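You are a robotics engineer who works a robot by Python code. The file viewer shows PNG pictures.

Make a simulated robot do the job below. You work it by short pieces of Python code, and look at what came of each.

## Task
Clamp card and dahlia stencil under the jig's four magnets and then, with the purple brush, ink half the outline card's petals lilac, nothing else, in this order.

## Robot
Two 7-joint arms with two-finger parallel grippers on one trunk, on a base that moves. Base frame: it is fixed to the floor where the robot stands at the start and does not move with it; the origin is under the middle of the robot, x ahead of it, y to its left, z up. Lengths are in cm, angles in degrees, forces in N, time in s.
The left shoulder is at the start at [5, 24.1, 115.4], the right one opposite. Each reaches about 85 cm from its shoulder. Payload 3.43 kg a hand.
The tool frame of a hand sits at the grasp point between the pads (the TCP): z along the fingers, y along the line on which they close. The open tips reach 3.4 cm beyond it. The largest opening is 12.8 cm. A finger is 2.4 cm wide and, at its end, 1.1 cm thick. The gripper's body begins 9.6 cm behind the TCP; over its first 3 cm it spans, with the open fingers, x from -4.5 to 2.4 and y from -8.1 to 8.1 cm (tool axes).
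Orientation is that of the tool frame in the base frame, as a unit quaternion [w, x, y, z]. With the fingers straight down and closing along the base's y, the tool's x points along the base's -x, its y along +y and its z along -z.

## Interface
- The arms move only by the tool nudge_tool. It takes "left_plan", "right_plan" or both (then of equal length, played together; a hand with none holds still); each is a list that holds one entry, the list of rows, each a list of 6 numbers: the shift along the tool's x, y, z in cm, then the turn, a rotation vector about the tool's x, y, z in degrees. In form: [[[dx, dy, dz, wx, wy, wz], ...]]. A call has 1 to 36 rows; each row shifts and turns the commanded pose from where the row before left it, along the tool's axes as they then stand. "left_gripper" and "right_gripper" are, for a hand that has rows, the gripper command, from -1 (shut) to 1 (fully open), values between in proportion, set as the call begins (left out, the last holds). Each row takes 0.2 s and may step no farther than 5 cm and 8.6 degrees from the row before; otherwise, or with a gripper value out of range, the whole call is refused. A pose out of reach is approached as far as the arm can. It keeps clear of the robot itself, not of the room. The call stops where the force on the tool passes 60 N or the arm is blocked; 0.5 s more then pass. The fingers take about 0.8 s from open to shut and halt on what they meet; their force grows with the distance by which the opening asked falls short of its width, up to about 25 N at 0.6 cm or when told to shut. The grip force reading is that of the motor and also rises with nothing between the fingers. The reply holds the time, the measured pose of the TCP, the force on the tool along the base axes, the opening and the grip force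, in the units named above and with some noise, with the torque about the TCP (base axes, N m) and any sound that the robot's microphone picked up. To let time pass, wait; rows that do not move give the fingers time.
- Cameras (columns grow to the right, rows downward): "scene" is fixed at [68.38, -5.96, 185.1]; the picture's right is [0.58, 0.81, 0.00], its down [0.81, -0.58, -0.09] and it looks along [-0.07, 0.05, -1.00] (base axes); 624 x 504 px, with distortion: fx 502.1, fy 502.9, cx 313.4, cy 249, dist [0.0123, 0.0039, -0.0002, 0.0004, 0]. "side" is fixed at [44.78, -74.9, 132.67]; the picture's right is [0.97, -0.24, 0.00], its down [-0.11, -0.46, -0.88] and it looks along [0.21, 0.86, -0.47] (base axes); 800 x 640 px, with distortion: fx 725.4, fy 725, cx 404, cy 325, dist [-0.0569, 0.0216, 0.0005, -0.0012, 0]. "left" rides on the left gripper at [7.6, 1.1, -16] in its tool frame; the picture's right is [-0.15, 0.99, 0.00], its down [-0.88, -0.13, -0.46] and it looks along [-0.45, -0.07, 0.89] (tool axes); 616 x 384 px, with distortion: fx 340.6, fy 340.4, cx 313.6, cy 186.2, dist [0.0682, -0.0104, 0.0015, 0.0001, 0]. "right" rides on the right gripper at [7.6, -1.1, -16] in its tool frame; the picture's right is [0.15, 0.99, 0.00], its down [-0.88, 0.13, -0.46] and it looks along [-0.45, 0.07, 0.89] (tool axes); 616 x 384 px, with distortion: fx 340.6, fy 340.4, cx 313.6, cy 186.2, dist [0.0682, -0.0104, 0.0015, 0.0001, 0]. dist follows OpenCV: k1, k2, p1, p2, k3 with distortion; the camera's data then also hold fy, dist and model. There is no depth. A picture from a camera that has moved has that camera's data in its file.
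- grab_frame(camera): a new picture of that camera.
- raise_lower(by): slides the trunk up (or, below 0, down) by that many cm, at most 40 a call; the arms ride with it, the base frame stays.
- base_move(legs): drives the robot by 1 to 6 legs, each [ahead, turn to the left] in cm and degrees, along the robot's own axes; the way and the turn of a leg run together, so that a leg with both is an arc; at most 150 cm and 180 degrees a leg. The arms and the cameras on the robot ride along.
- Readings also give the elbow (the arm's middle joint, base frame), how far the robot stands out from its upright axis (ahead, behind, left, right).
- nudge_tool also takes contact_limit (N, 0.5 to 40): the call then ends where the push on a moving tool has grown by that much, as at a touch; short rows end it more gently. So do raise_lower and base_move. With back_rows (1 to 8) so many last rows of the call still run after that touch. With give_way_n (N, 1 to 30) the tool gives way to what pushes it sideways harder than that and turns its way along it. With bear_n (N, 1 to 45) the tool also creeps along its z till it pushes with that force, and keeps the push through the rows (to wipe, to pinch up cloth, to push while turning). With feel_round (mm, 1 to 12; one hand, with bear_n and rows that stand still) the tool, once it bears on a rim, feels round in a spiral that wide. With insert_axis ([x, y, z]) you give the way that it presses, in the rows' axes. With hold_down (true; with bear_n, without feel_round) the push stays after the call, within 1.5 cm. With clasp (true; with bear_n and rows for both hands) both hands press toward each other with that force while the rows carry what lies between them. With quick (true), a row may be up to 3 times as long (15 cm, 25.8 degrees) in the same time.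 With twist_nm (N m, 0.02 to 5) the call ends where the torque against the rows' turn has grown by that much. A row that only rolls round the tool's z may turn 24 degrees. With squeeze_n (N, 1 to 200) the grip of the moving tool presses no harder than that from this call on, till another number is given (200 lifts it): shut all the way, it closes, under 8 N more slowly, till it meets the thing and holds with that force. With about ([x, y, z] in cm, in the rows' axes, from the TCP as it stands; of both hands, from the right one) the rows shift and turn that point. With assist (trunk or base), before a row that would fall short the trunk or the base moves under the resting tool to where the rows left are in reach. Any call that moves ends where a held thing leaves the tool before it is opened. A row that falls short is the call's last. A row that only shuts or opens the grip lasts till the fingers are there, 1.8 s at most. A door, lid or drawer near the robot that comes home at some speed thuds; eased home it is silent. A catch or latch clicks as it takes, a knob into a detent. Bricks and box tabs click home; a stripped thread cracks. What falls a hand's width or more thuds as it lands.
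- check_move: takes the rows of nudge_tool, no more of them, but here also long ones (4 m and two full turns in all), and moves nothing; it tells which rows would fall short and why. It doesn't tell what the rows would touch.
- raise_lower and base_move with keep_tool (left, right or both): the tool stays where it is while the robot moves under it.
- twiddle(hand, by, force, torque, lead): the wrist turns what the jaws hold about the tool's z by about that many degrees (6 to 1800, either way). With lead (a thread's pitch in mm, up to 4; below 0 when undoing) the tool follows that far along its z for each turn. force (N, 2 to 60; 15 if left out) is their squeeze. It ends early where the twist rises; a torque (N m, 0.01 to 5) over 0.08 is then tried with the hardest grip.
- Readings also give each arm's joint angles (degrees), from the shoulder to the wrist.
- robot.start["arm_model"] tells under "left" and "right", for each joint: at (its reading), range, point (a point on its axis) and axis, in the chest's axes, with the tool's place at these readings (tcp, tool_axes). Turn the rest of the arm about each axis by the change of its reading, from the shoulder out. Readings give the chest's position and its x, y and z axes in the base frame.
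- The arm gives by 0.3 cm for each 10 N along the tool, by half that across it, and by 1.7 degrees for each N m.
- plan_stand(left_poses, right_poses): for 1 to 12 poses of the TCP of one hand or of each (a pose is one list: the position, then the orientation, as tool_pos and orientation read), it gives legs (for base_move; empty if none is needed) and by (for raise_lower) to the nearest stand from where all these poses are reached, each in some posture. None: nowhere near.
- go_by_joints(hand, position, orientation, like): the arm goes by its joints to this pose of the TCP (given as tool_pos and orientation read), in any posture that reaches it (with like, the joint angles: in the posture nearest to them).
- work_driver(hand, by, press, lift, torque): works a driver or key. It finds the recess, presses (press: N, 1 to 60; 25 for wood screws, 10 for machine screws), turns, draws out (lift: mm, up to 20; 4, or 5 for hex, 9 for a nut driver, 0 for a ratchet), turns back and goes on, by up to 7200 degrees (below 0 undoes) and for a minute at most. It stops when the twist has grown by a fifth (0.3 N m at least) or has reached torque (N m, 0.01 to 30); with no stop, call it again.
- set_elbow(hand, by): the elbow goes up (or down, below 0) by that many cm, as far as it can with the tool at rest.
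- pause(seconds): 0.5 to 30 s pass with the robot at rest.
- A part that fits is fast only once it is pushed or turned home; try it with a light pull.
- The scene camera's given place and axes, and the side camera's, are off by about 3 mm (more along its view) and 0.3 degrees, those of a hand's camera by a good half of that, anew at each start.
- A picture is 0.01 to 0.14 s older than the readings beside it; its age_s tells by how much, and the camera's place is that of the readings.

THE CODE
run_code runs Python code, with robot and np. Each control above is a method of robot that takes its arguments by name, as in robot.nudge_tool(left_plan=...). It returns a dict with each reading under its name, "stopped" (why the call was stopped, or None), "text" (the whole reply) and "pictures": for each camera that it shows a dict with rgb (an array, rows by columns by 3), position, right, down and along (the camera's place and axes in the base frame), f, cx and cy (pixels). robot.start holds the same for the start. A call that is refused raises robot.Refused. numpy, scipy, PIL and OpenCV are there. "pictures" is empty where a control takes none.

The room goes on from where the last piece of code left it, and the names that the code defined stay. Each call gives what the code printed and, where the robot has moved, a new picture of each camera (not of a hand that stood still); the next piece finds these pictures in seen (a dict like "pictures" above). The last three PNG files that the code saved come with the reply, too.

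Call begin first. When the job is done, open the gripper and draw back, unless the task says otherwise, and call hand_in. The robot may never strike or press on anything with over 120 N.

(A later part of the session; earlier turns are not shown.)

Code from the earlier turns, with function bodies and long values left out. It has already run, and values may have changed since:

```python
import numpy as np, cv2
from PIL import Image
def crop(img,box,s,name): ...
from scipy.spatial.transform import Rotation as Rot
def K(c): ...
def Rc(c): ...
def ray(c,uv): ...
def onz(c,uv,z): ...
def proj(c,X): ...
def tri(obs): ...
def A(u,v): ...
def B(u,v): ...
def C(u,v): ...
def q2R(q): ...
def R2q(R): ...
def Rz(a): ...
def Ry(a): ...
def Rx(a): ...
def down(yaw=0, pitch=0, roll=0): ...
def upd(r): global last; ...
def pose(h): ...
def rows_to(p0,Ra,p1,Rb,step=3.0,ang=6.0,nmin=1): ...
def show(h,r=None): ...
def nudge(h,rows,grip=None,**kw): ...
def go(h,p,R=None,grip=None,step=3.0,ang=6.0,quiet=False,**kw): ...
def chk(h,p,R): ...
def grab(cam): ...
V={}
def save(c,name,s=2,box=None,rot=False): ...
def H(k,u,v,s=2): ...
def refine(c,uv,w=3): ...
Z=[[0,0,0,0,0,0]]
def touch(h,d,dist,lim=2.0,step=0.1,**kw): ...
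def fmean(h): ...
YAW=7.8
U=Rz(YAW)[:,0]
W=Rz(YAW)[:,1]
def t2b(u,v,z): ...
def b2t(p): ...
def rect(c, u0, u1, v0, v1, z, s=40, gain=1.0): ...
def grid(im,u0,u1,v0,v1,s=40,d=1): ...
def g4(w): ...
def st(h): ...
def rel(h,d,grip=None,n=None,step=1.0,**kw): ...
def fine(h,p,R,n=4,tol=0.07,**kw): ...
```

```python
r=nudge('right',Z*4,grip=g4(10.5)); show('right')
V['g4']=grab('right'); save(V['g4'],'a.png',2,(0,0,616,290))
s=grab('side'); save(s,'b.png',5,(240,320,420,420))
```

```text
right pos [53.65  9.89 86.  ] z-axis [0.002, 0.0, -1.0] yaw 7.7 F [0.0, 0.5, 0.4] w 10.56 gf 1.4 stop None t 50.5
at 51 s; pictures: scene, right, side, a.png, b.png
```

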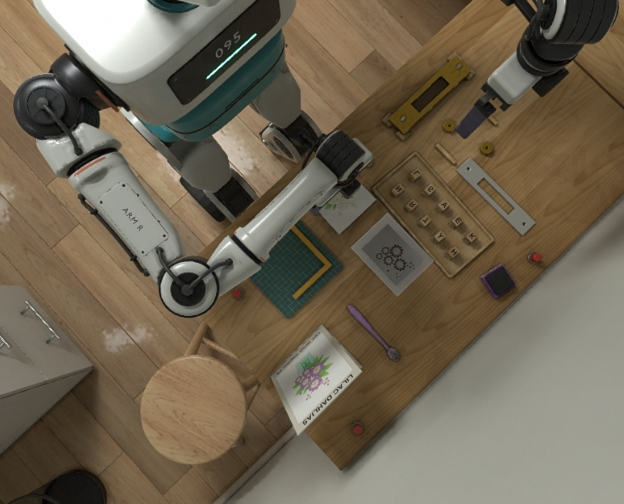

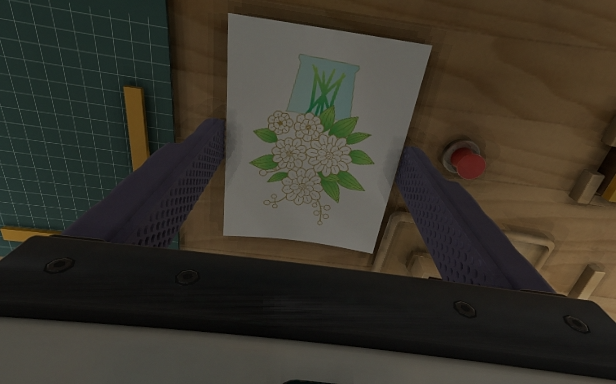

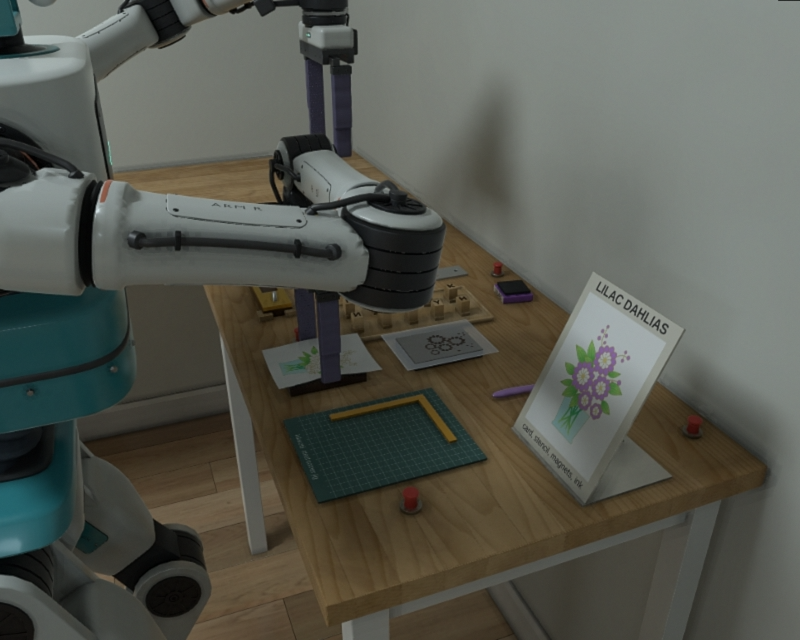

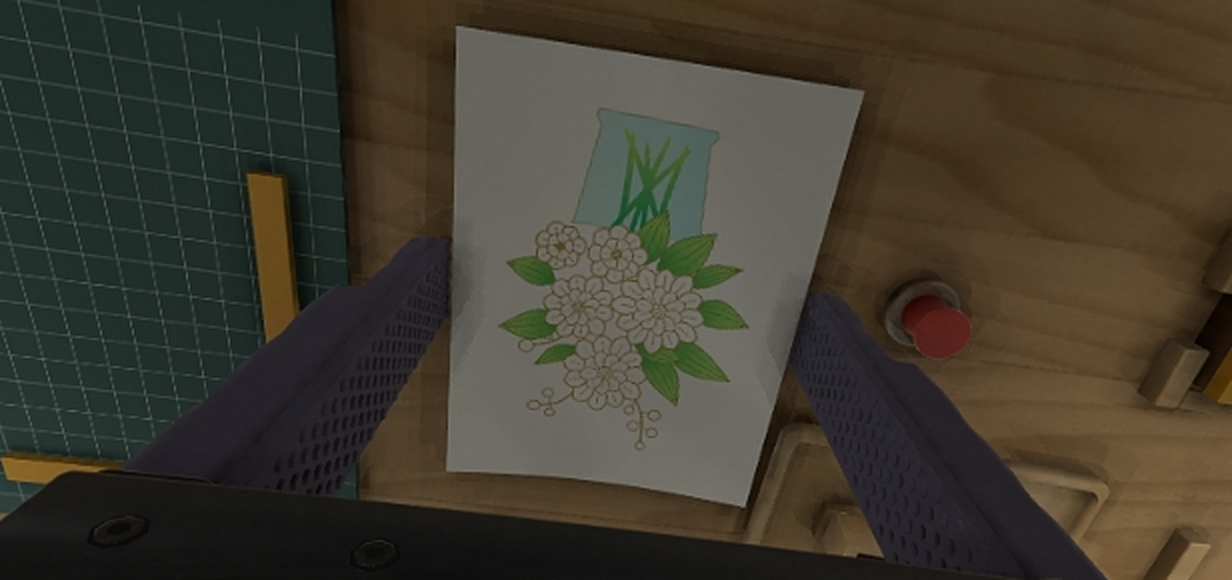

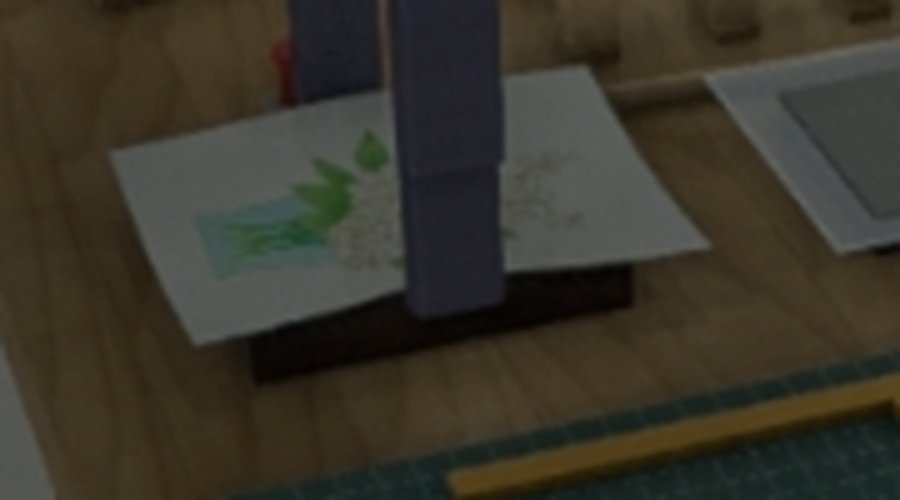

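```python
rel('right',[0,0,1.5],step=0.5)
go('right',t2b(56.3,-14.85,87.3),down(YAW),step=1.0)
go('right',t2b(56.3,-14.85,85.4),down(YAW),step=0.4)
fine('right',t2b(56.3,-14.85,85.2),down(YAW))
V['g5']=grab('right'); save(V['g5'],'a.png',2,(0,0,616,290))
b=(47,67,-23,-5)
Image.fromarray(grid(rect(V['g5'],*b,81.9,gain=1.6),*b)).save('b.png')
```

```text
right pos [53.59  9.69 87.51] z-axis [0.004, 0.002, -1.0] yaw 7.7 F [0.6, 0.8, 0.7] w 10.56 gf 1.4 stop None t 51.6
right pos [57.84 -6.7  87.34] z-axis [-0.002, -0.002, -1.0] yaw 7.8 F [-0.3, -1.0, 0.8] w 10.56 gf 1.3 stop None t 55.6
right pos [57.88 -7.15 85.5 ] z-axis [-0.002, -0.004, -1.0] yaw 7.7 F [-0.2, 0.3, -0.4] w 10.56 gf 1.2 stop None t 57.0
right pos [57.63 -7.21 85.34] z-axis [0.002, 0.006, -1.0] yaw 7.7 F [0.5, 0.8, -0.1] w 10.56 gf 1.5 stop None t 58.5
  table coords [ 56.12 -14.96  85.34]
at 59 s; pictures: scene, right, side, a.png, b.png
```

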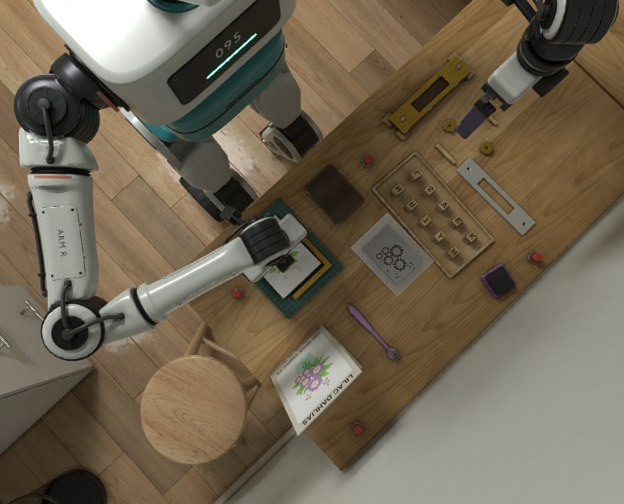

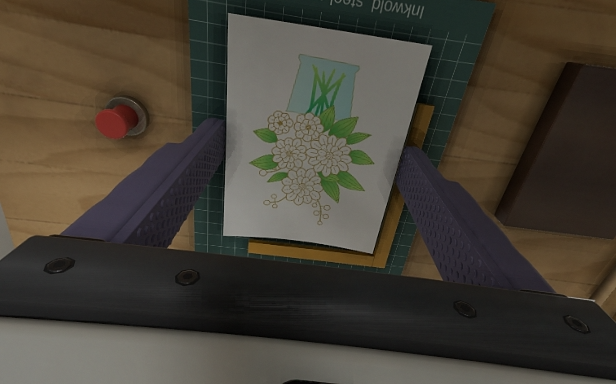

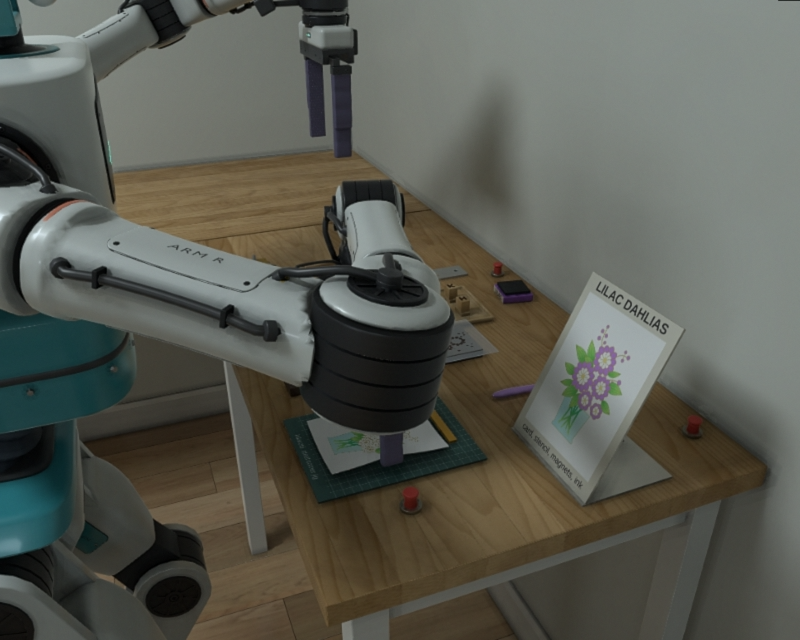

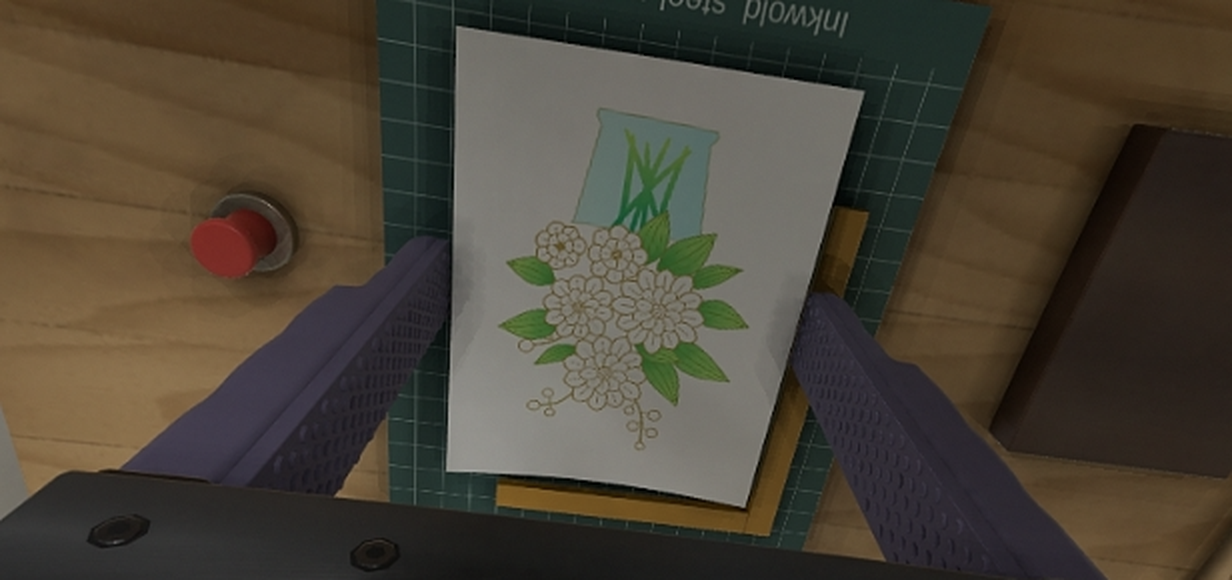

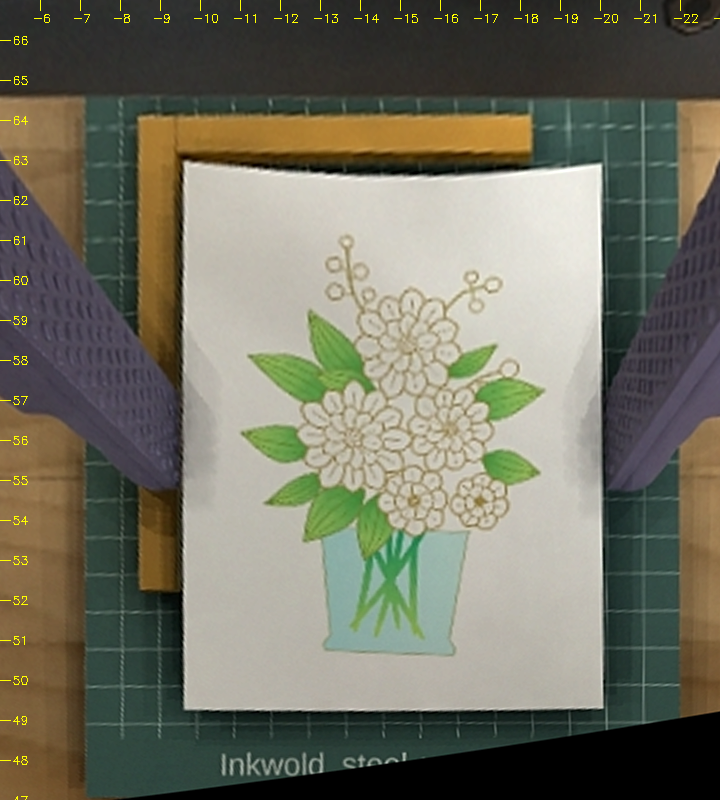

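```python
r=touch('right',[0,0,-1],0.9,lim=2.5); st('right')
V['g6']=grab('right'); save(V['g6'],'a.png',2,(0,0,616,290))
r=nudge('right',Z*4,grip=g4(11.8)); show('right')
rel('right',[0,0,2.5],step=0.5)
V['g7']=grab('right')
b=(47,67,-23,-5)
Image.fromarray(grid(rect(V['g7'],*b,80.55,gain=1.6),*b)).save('b.png')
```

```text
right pos [57.82 -7.05 84.37] z-axis [0.002, 0.006, -1.0] yaw 7.8 F [0.6, -0.3, 0.1] w 10.58 gf 2.8 stop None t 60.7
  table coords [ 56.33 -14.83  84.37]
right pos [57.82 -7.04 84.37] z-axis [0.002, 0.006, -1.0] yaw 7.8 F [0.4, 0.0, 0.6] w 11.79 gf 0.0 stop None t 62.1
right pos [57.71 -7.16 86.88] z-axis [0.002, 0.006, -1.0] yaw 7.7 F [-0.7, 0.0, -0.9] w 11.79 gf 0.1 stop None t 63.5
at 64 s; pictures: scene, right, side, a.png, b.png
```

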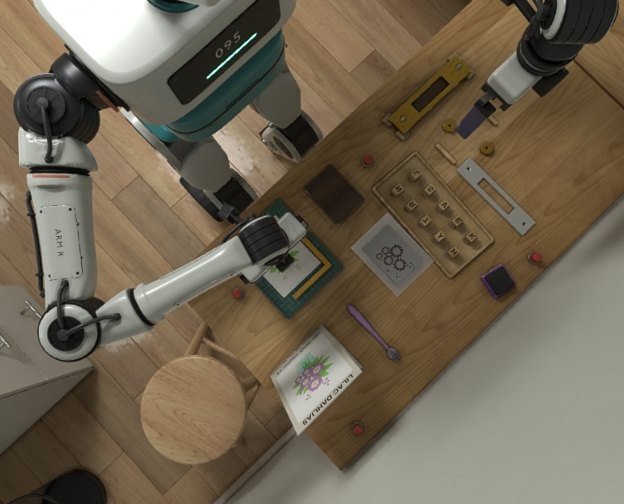

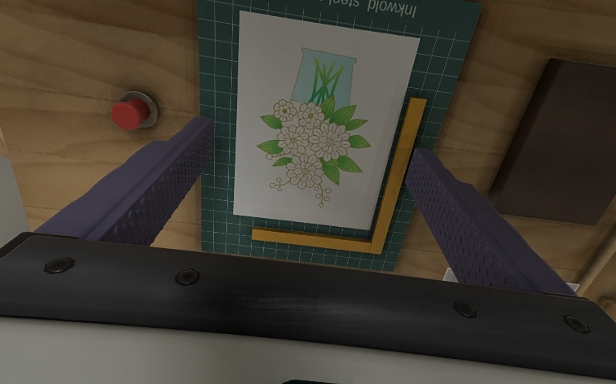

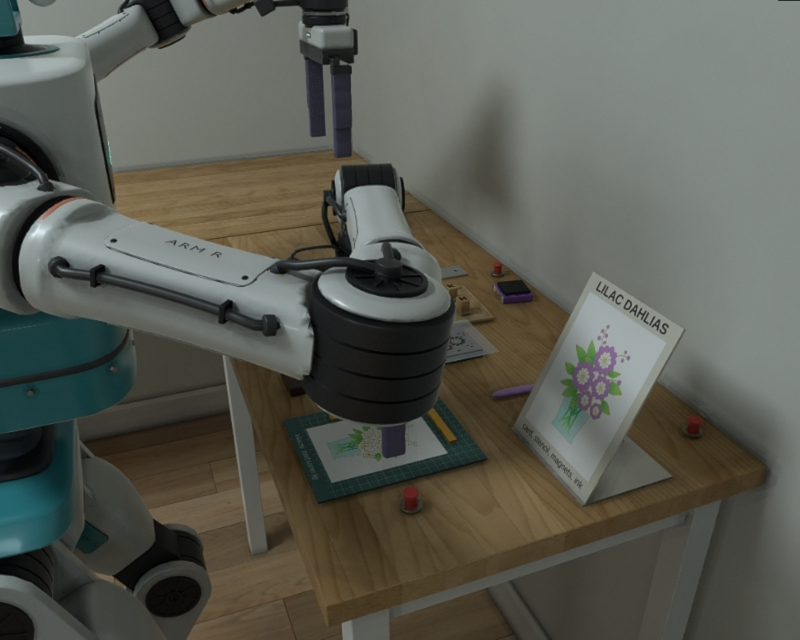

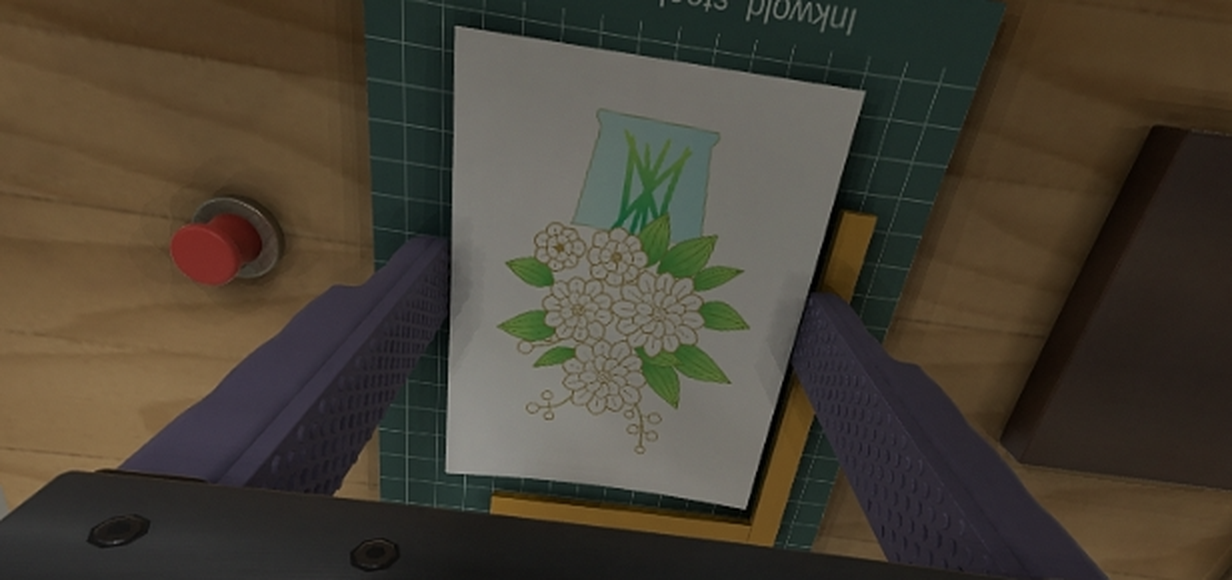

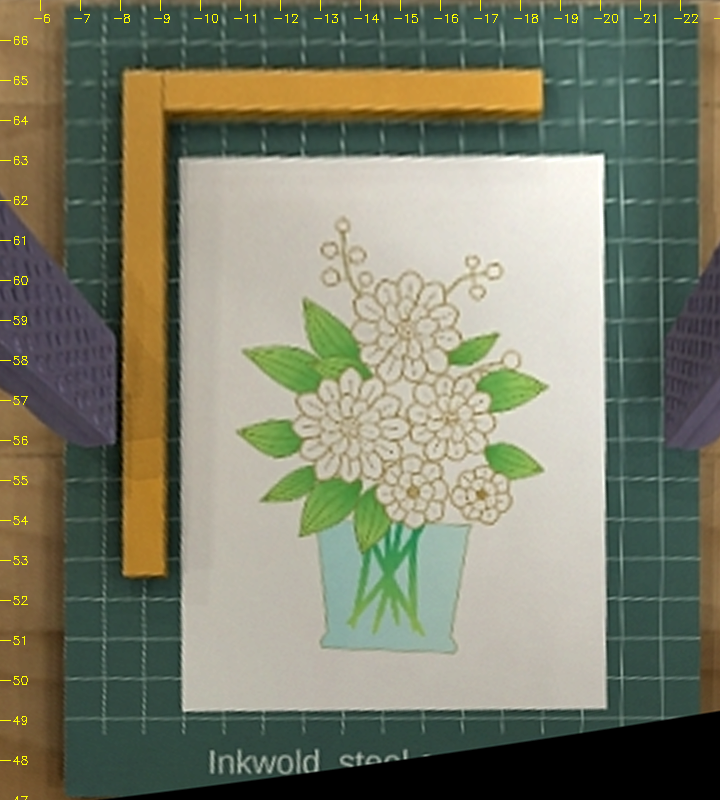

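```python
go('right',t2b(47.5,-14.5,86),down(YAW),grip=g4(0.0),squeeze_n=10)
fine('right',t2b(47.5,-14.5,84.6),down(YAW))
r=touch('right',[0,0,-1],1.0,lim=2.5); st('right')
r=nudge('right',Z*4,bear_n=1.5); show('right'); st('right')
V['p1']=grab('right'); save(V['p1'],'a.png',2,(0,0,616,290))
```

```text
right pos [49.04 -8.08 86.2 ] z-axis [0.002, -0.002, -1.0] yaw 7.8 F [1.1, -1.2, 0.9] w 9.84 gf 0.0 stop None t 64.7
right pos [49.13 -7.92 84.59] z-axis [-0.002, 0.002, -1.0] yaw 8.0 F [-0.1, 0.0, 0.3] w 3.46 gf 0.1 stop None t 68.0
  table coords [ 47.6  -14.51  84.59]
right pos [49.1  -7.94 83.84] z-axis [-0.004, -0.0, -1.0] yaw 7.6 F [0.1, -0.1, 0.5] w 0.0 gf 9.1 stop stopped in row 9 (right hand): the force on the tool changed by as much as was asked; the commanded pose now lies on the row's line, as far along as the tool got t 70.4
  table coords [ 47.57 -14.53  83.84]
right pos [49.11 -7.93 83.84] z-axis [-0.004, -0.0, -1.0] yaw 7.6 F [-0.5, -0.9, 3.3] w 0.0 gf 10.0 stop None t 71.3
  table coords [ 47.58 -14.52  83.84]
at 71 s; pictures: scene, right, side, a.png
```

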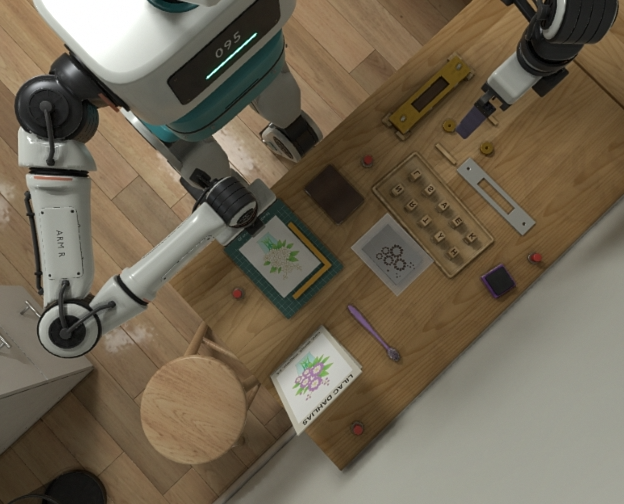

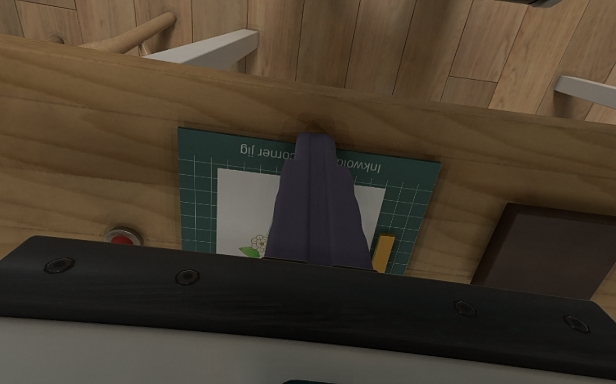

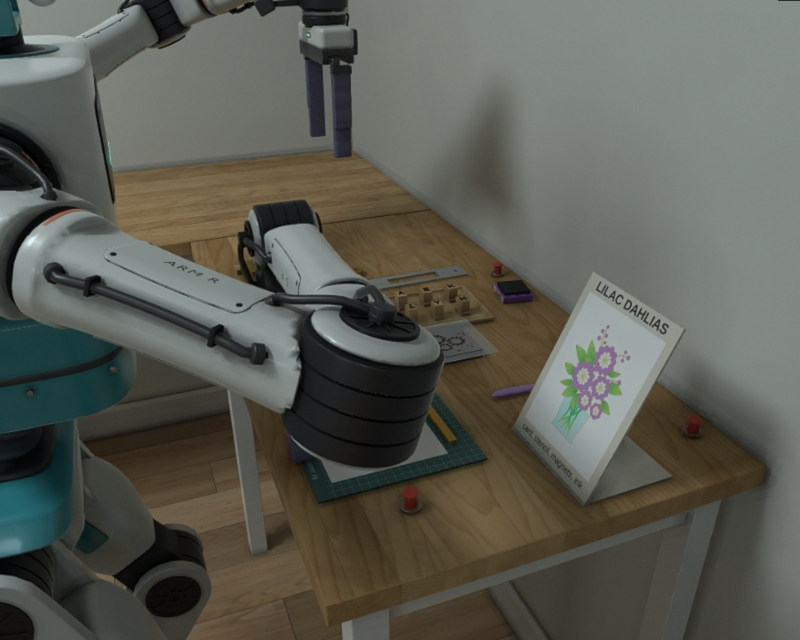

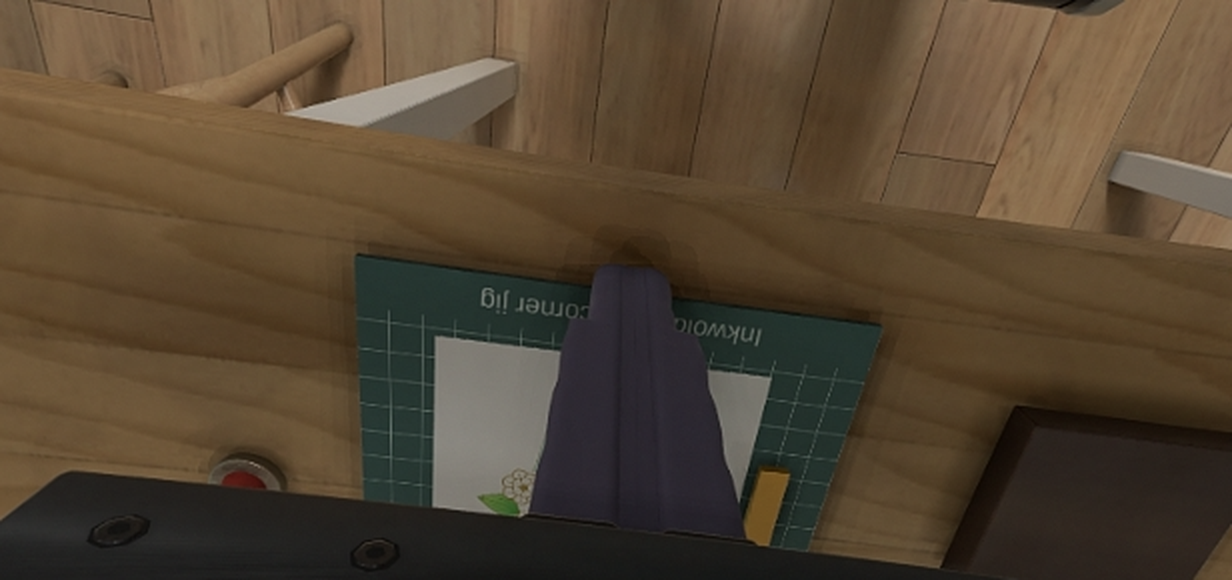

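```python
def trel(h,du,dv,dz=0,**kw):
    r=rel(h,U*du+W*dv+np.array([0,0,dz]),**kw); st(h); return r
bj=(47,67,-23,-5)
def jigview(name='b.png',z=80.55,cam='right',b=bj,s=40,gain=1.6):
    c=grab(cam); Image.fromarray(grid(rect(c,*b,z,s=s,gain=gain),*b,s=s)).save(name); return c
trel('right',1.0,0,step=0.12,bear_n=1.5)
c=jigview()
```

```text
right pos [49.92 -7.79 83.89] z-axis [-0.006, -0.0, -1.0] yaw 7.6 F [-3.6, -1.4, 2.4] w 0.0 gf 9.7 stop None t 73.5
  table coords [ 48.4  -14.49  83.89]
at 73 s; pictures: scene, right, side, b.png
```

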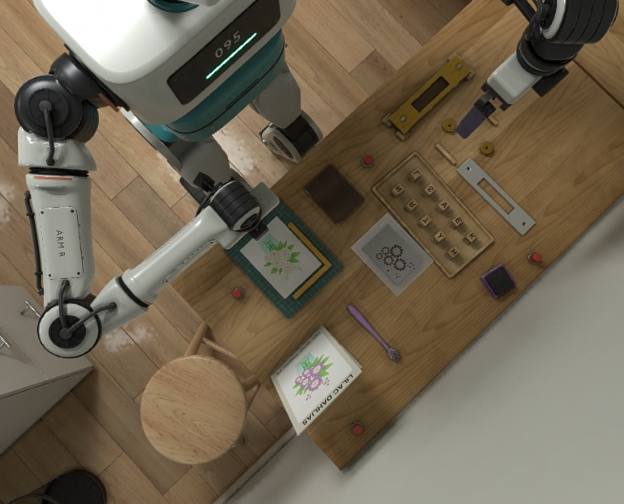

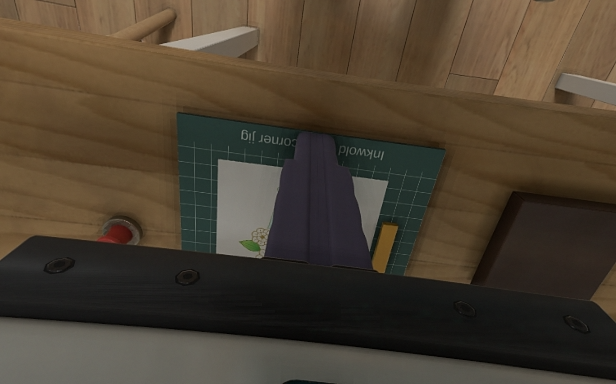

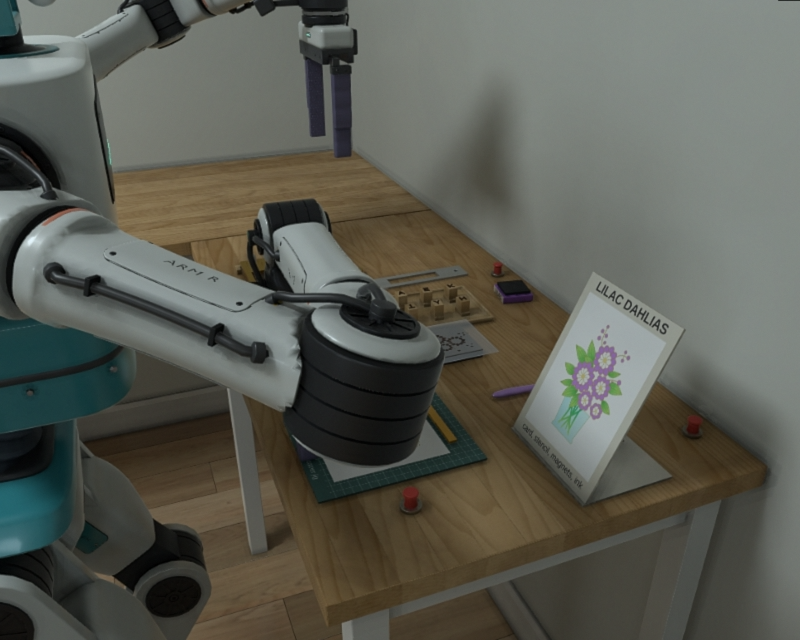

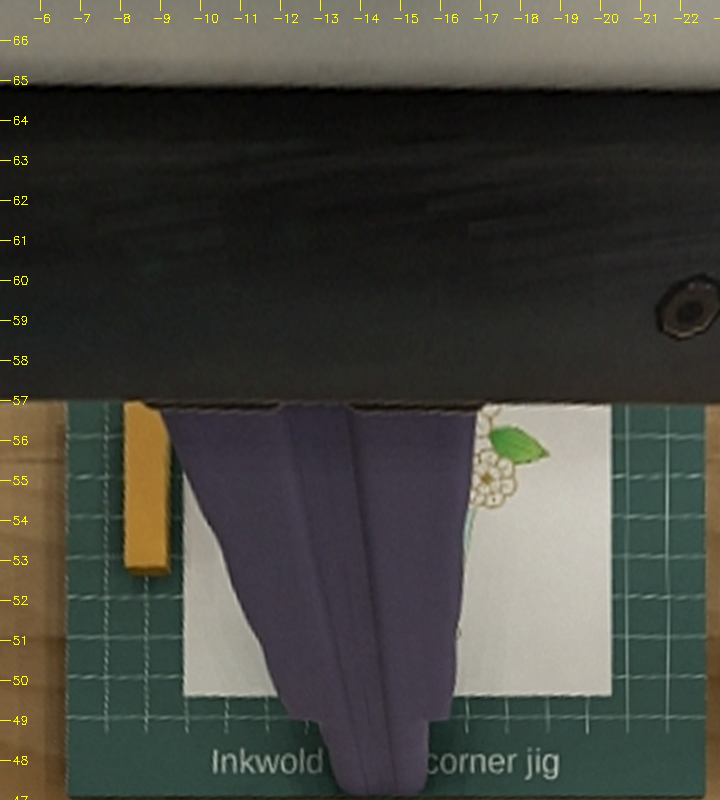

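```python
trel('right',0.62,0,step=0.1,bear_n=1.5)
c=jigview()
s=grab('scene'); save(s,'a.png',7,(220,190,350,325))
```

```text
right pos [50.47 -7.75 83.87] z-axis [-0.008, -0.001, -1.0] yaw 7.7 F [-2.5, -1.3, 3.0] w 0.0 gf 10.1 stop None t 75.2
  table coords [ 48.95 -14.53  83.87]
at 75 s; pictures: scene, right, side, b.png, a.png
```

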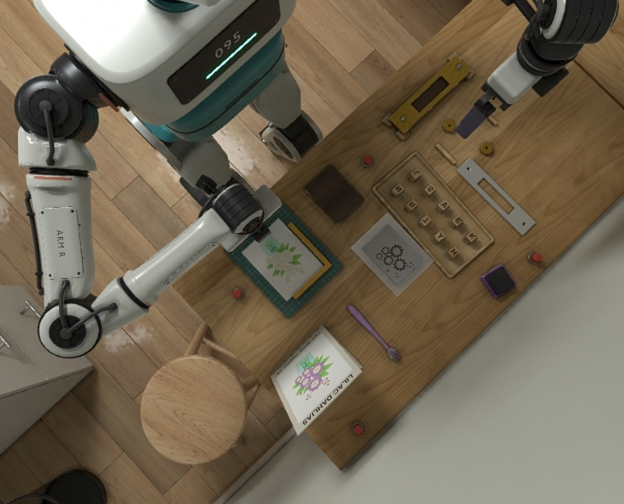

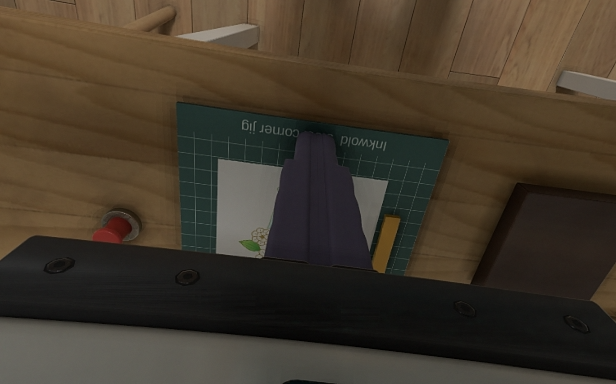

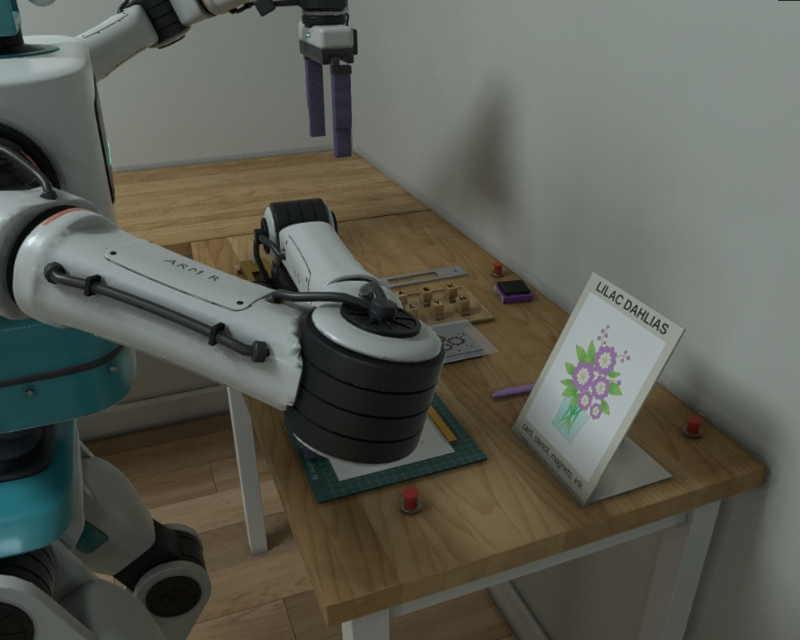

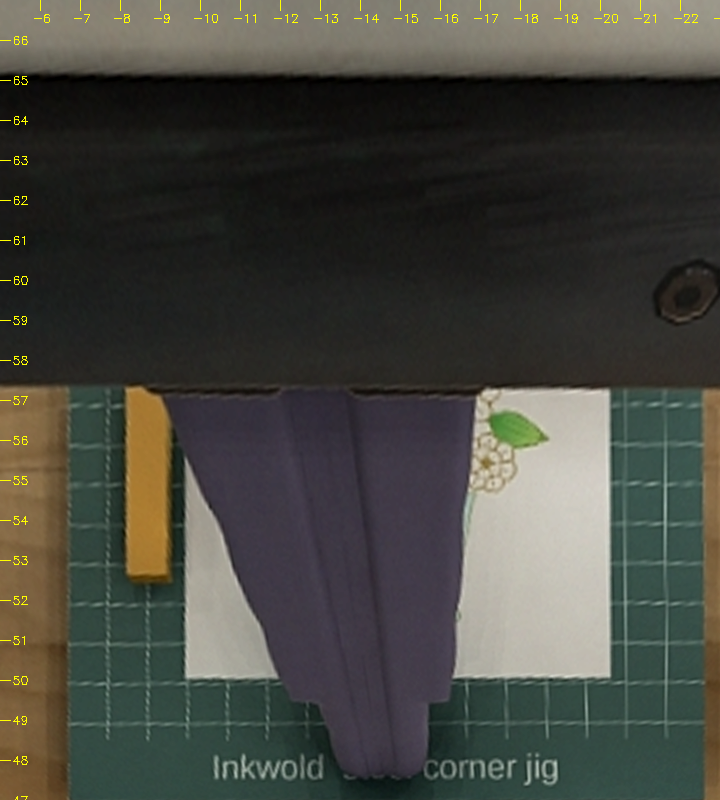

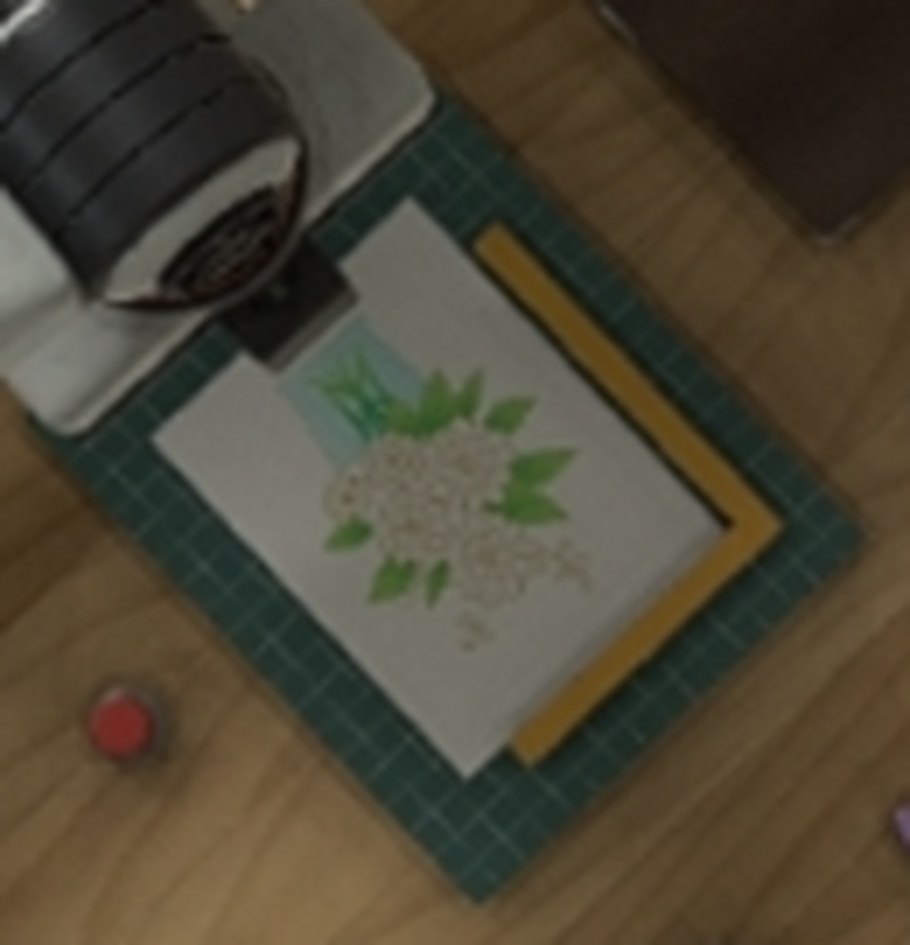

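```python
trel('right',-0.3,0,0.3,n=2)
trel('right',0,0,1.5)
go('right',t2b(57.5,-21.8,85.6),down(YAW),step=2)
c=jigview('a.png')
fine('right',t2b(57.5,-21.8,84.6),down(YAW))
r=touch('right',[0,0,-1],1.0,lim=2.5); st('right')
r=nudge('right',Z*3,bear_n=1.5); show('right'); st('right')
trel('right',0,0.7,step=0.1,bear_n=1.5)
c=jigview()
```

```text
right pos [50.38 -7.77 84.21] z-axis [-0.004, 0.002, -1.0] yaw 7.7 F [-0.4, 0.3, 0.2] w 0.0 gf 9.9 stop None t 75.9
  table coords [ 48.86 -14.54  84.21]
right pos [50.42 -7.71 85.7 ] z-axis [-0.002, 0.004, -1.0] yaw 7.7 F [0.0, -0.1, 0.0] w 0.0 gf 9.8 stop None t 76.7
  table coords [ 48.91 -14.48  85.7 ]
right pos [ 59.81 -13.86  85.58] z-axis [-0.002, -0.002, -1.0] yaw 7.7 F [-0.2, 0.7, 0.1] w 0.0 gf 9.9 stop None t 78.4
right pos [ 59.81 -13.83  84.68] z-axis [0.002, -0.002, -1.0] yaw 7.7 F [0.3, -0.8, -0.9] w 0.0 gf 9.8 stop None t 80.4
  table coords [ 57.38 -21.82  84.68]
right pos [ 59.94 -13.85  83.95] z-axis [0.0, -0.002, -1.0] yaw 7.7 F [0.3, 0.1, 0.6] w 0.0 gf 10.4 stop stopped in row 10 (right hand): the force on the tool changed by as much as was asked; the commanded pose now lies on the row's line, as far along as the tool got t 83.0
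  table coords [ 57.51 -21.86  83.95]
right pos [ 59.93 -13.83  83.95] z-axis [0.002, -0.004, -1.0] yaw 7.7 F [2.0, -1.3, 2.3] w 0.0 gf 10.2 stop None t 83.8
  table coords [ 57.5  -21.84  83.95]
right pos [ 59.83 -13.21  83.98] z-axis [-0.002, -0.002, -1.0] yaw 7.7 F [0.4, -2.0, 2.5] w 0.0 gf 9.7 stop None t 85.4
  table coords [ 57.48 -21.21  83.98]
at 85 s; pictures: scene, right, side, a.png, b.png
```

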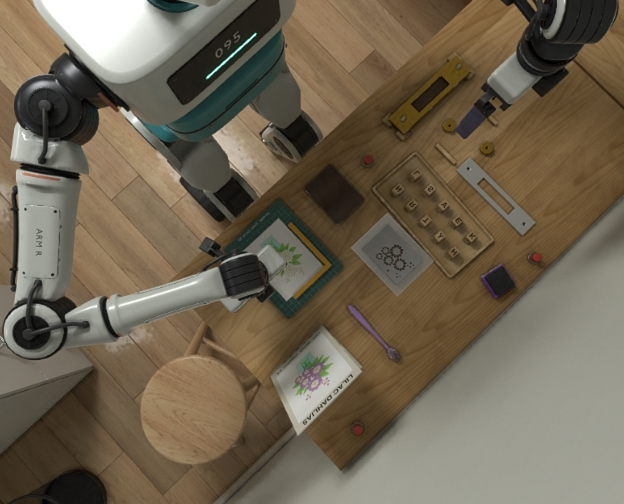

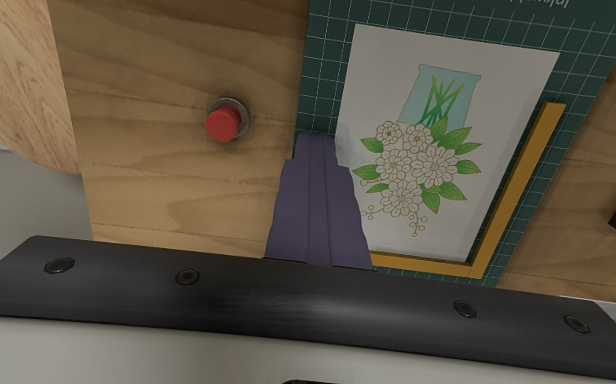

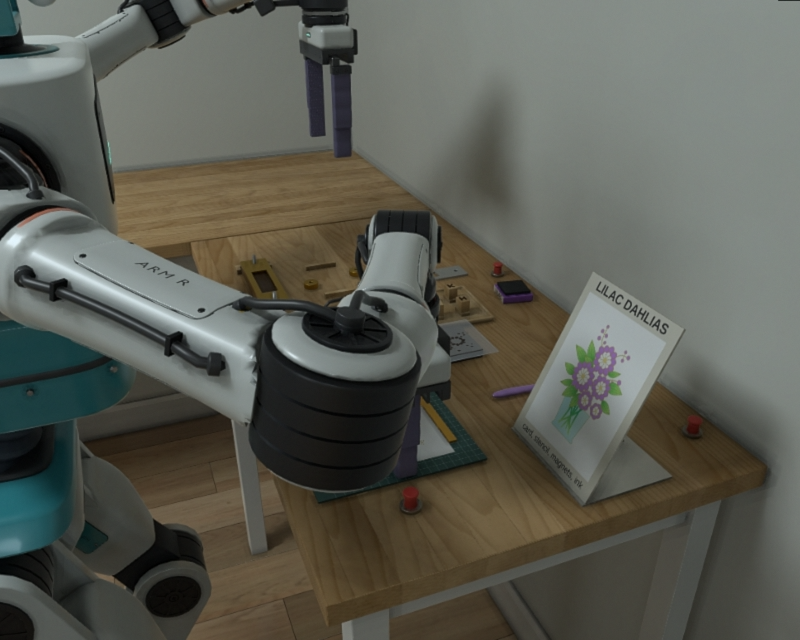

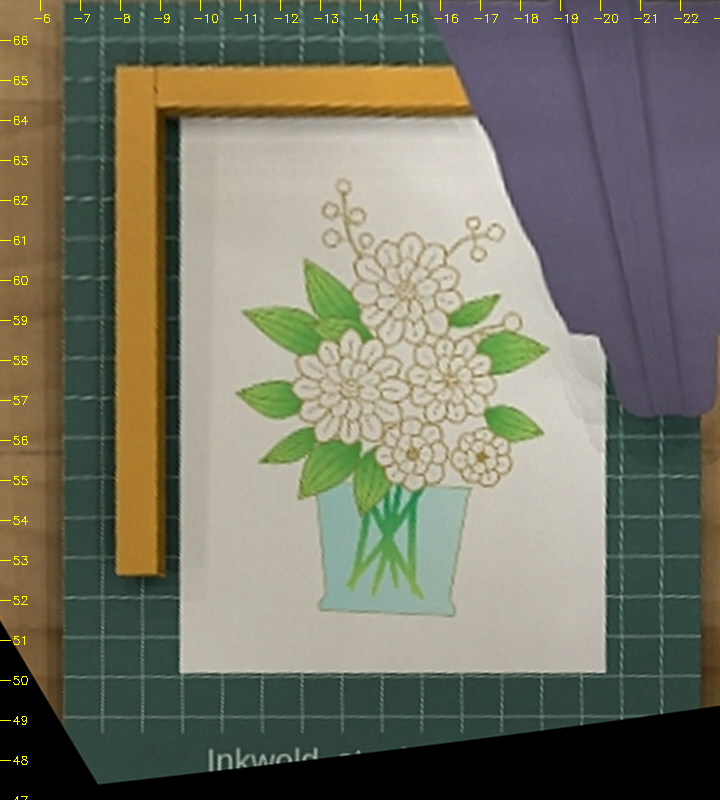

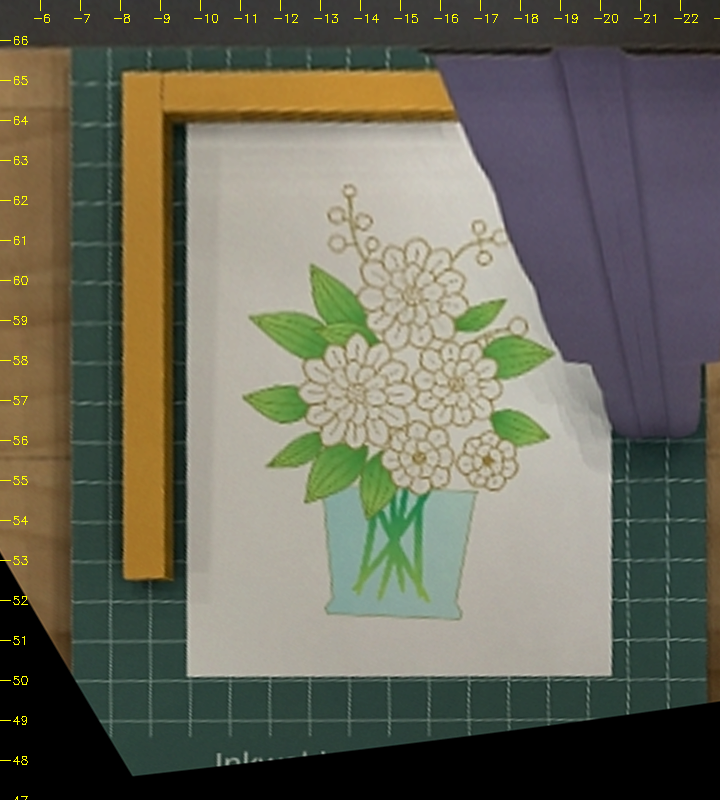

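```python
trel('right',0,0.4,step=0.08,bear_n=1.5)
c=jigview(s=50)
```

```text
right pos [ 59.85 -12.94  84.06] z-axis [0.001, -0.008, -1.0] yaw 7.7 F [-0.4, -4.2, 3.5] w 0.0 gf 9.5 stop None t 86.7
  table coords [ 57.54 -20.94  84.06]
at 87 s; pictures: scene, right, side, b.png
```

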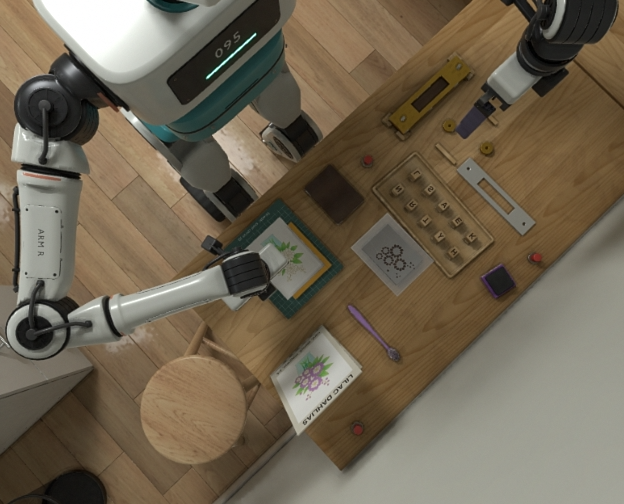

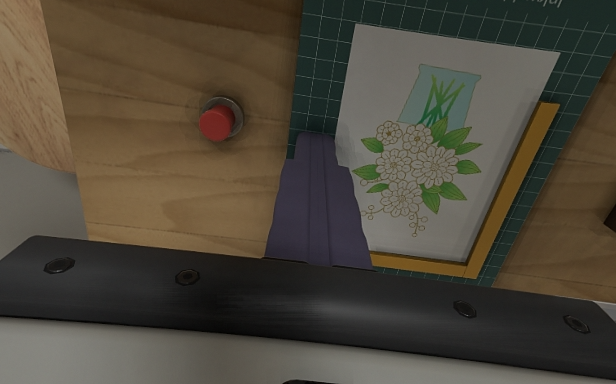

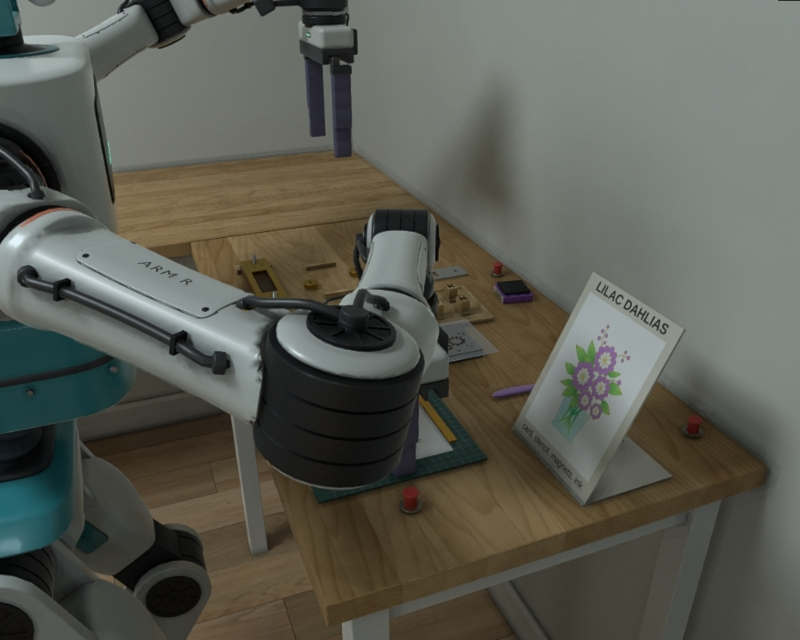

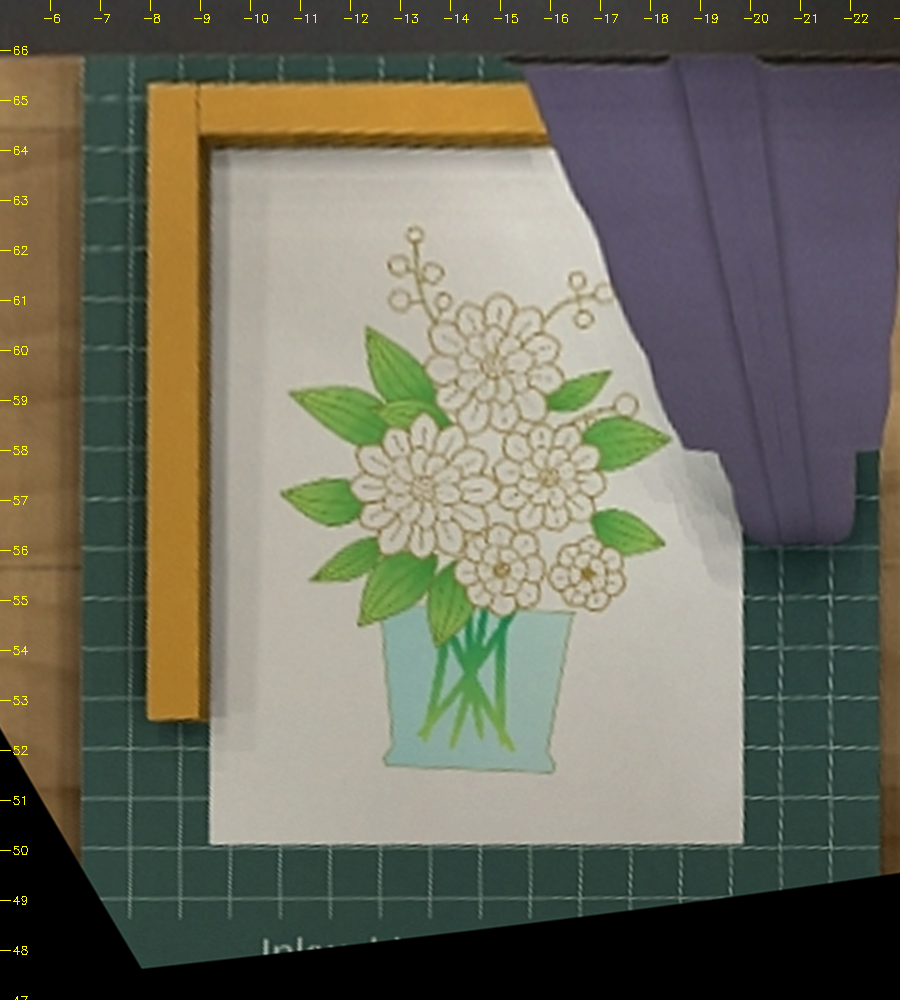

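```python
trel('right',0,0.07,n=2,bear_n=1.5)
c=jigview('a.png',s=50)
trel('right',0,-0.3,0.3,n=2)
trel('right',0,0,1.5)
go('right',t2b(59,-14.5,85.5),down(YAW),grip=1,squeeze_n=200)
V['cardin']=jigview(s=60)
save(V['cardin'],'c.png',3,(200,0,520,290))
```

```text
right pos [ 59.86 -12.91  84.07] z-axis [0.003, -0.01, -1.0] yaw 7.8 F [0.8, -5.6, 1.3] w 0.0 gf 9.3 stop None t 87.4
  table coords [ 57.55 -20.91  84.07]
right pos [ 59.85 -12.99  84.1 ] z-axis [0.002, -0.004, -1.0] yaw 7.7 F [0.6, -0.6, 0.7] w 0.0 gf 10.6 stop None t 88.1
  table coords [ 57.53 -20.99  84.1 ]
right pos [ 59.78 -12.97  85.7 ] z-axis [0.0, -0.002, -1.0] yaw 7.7 F [0.0, 1.1, 0.4] w 0.0 gf 10.0 stop None t 89.0
  table coords [ 57.47 -20.96  85.7 ]
right pos [60.38 -6.36 85.53] z-axis [0.0, -0.004, -1.0] yaw 8.0 F [0.6, -0.6, 0.6] w 10.63 gf 2.8 stop None t 90.0
at 90 s; pictures: scene, right, side, a.png, b.png, c.png
```

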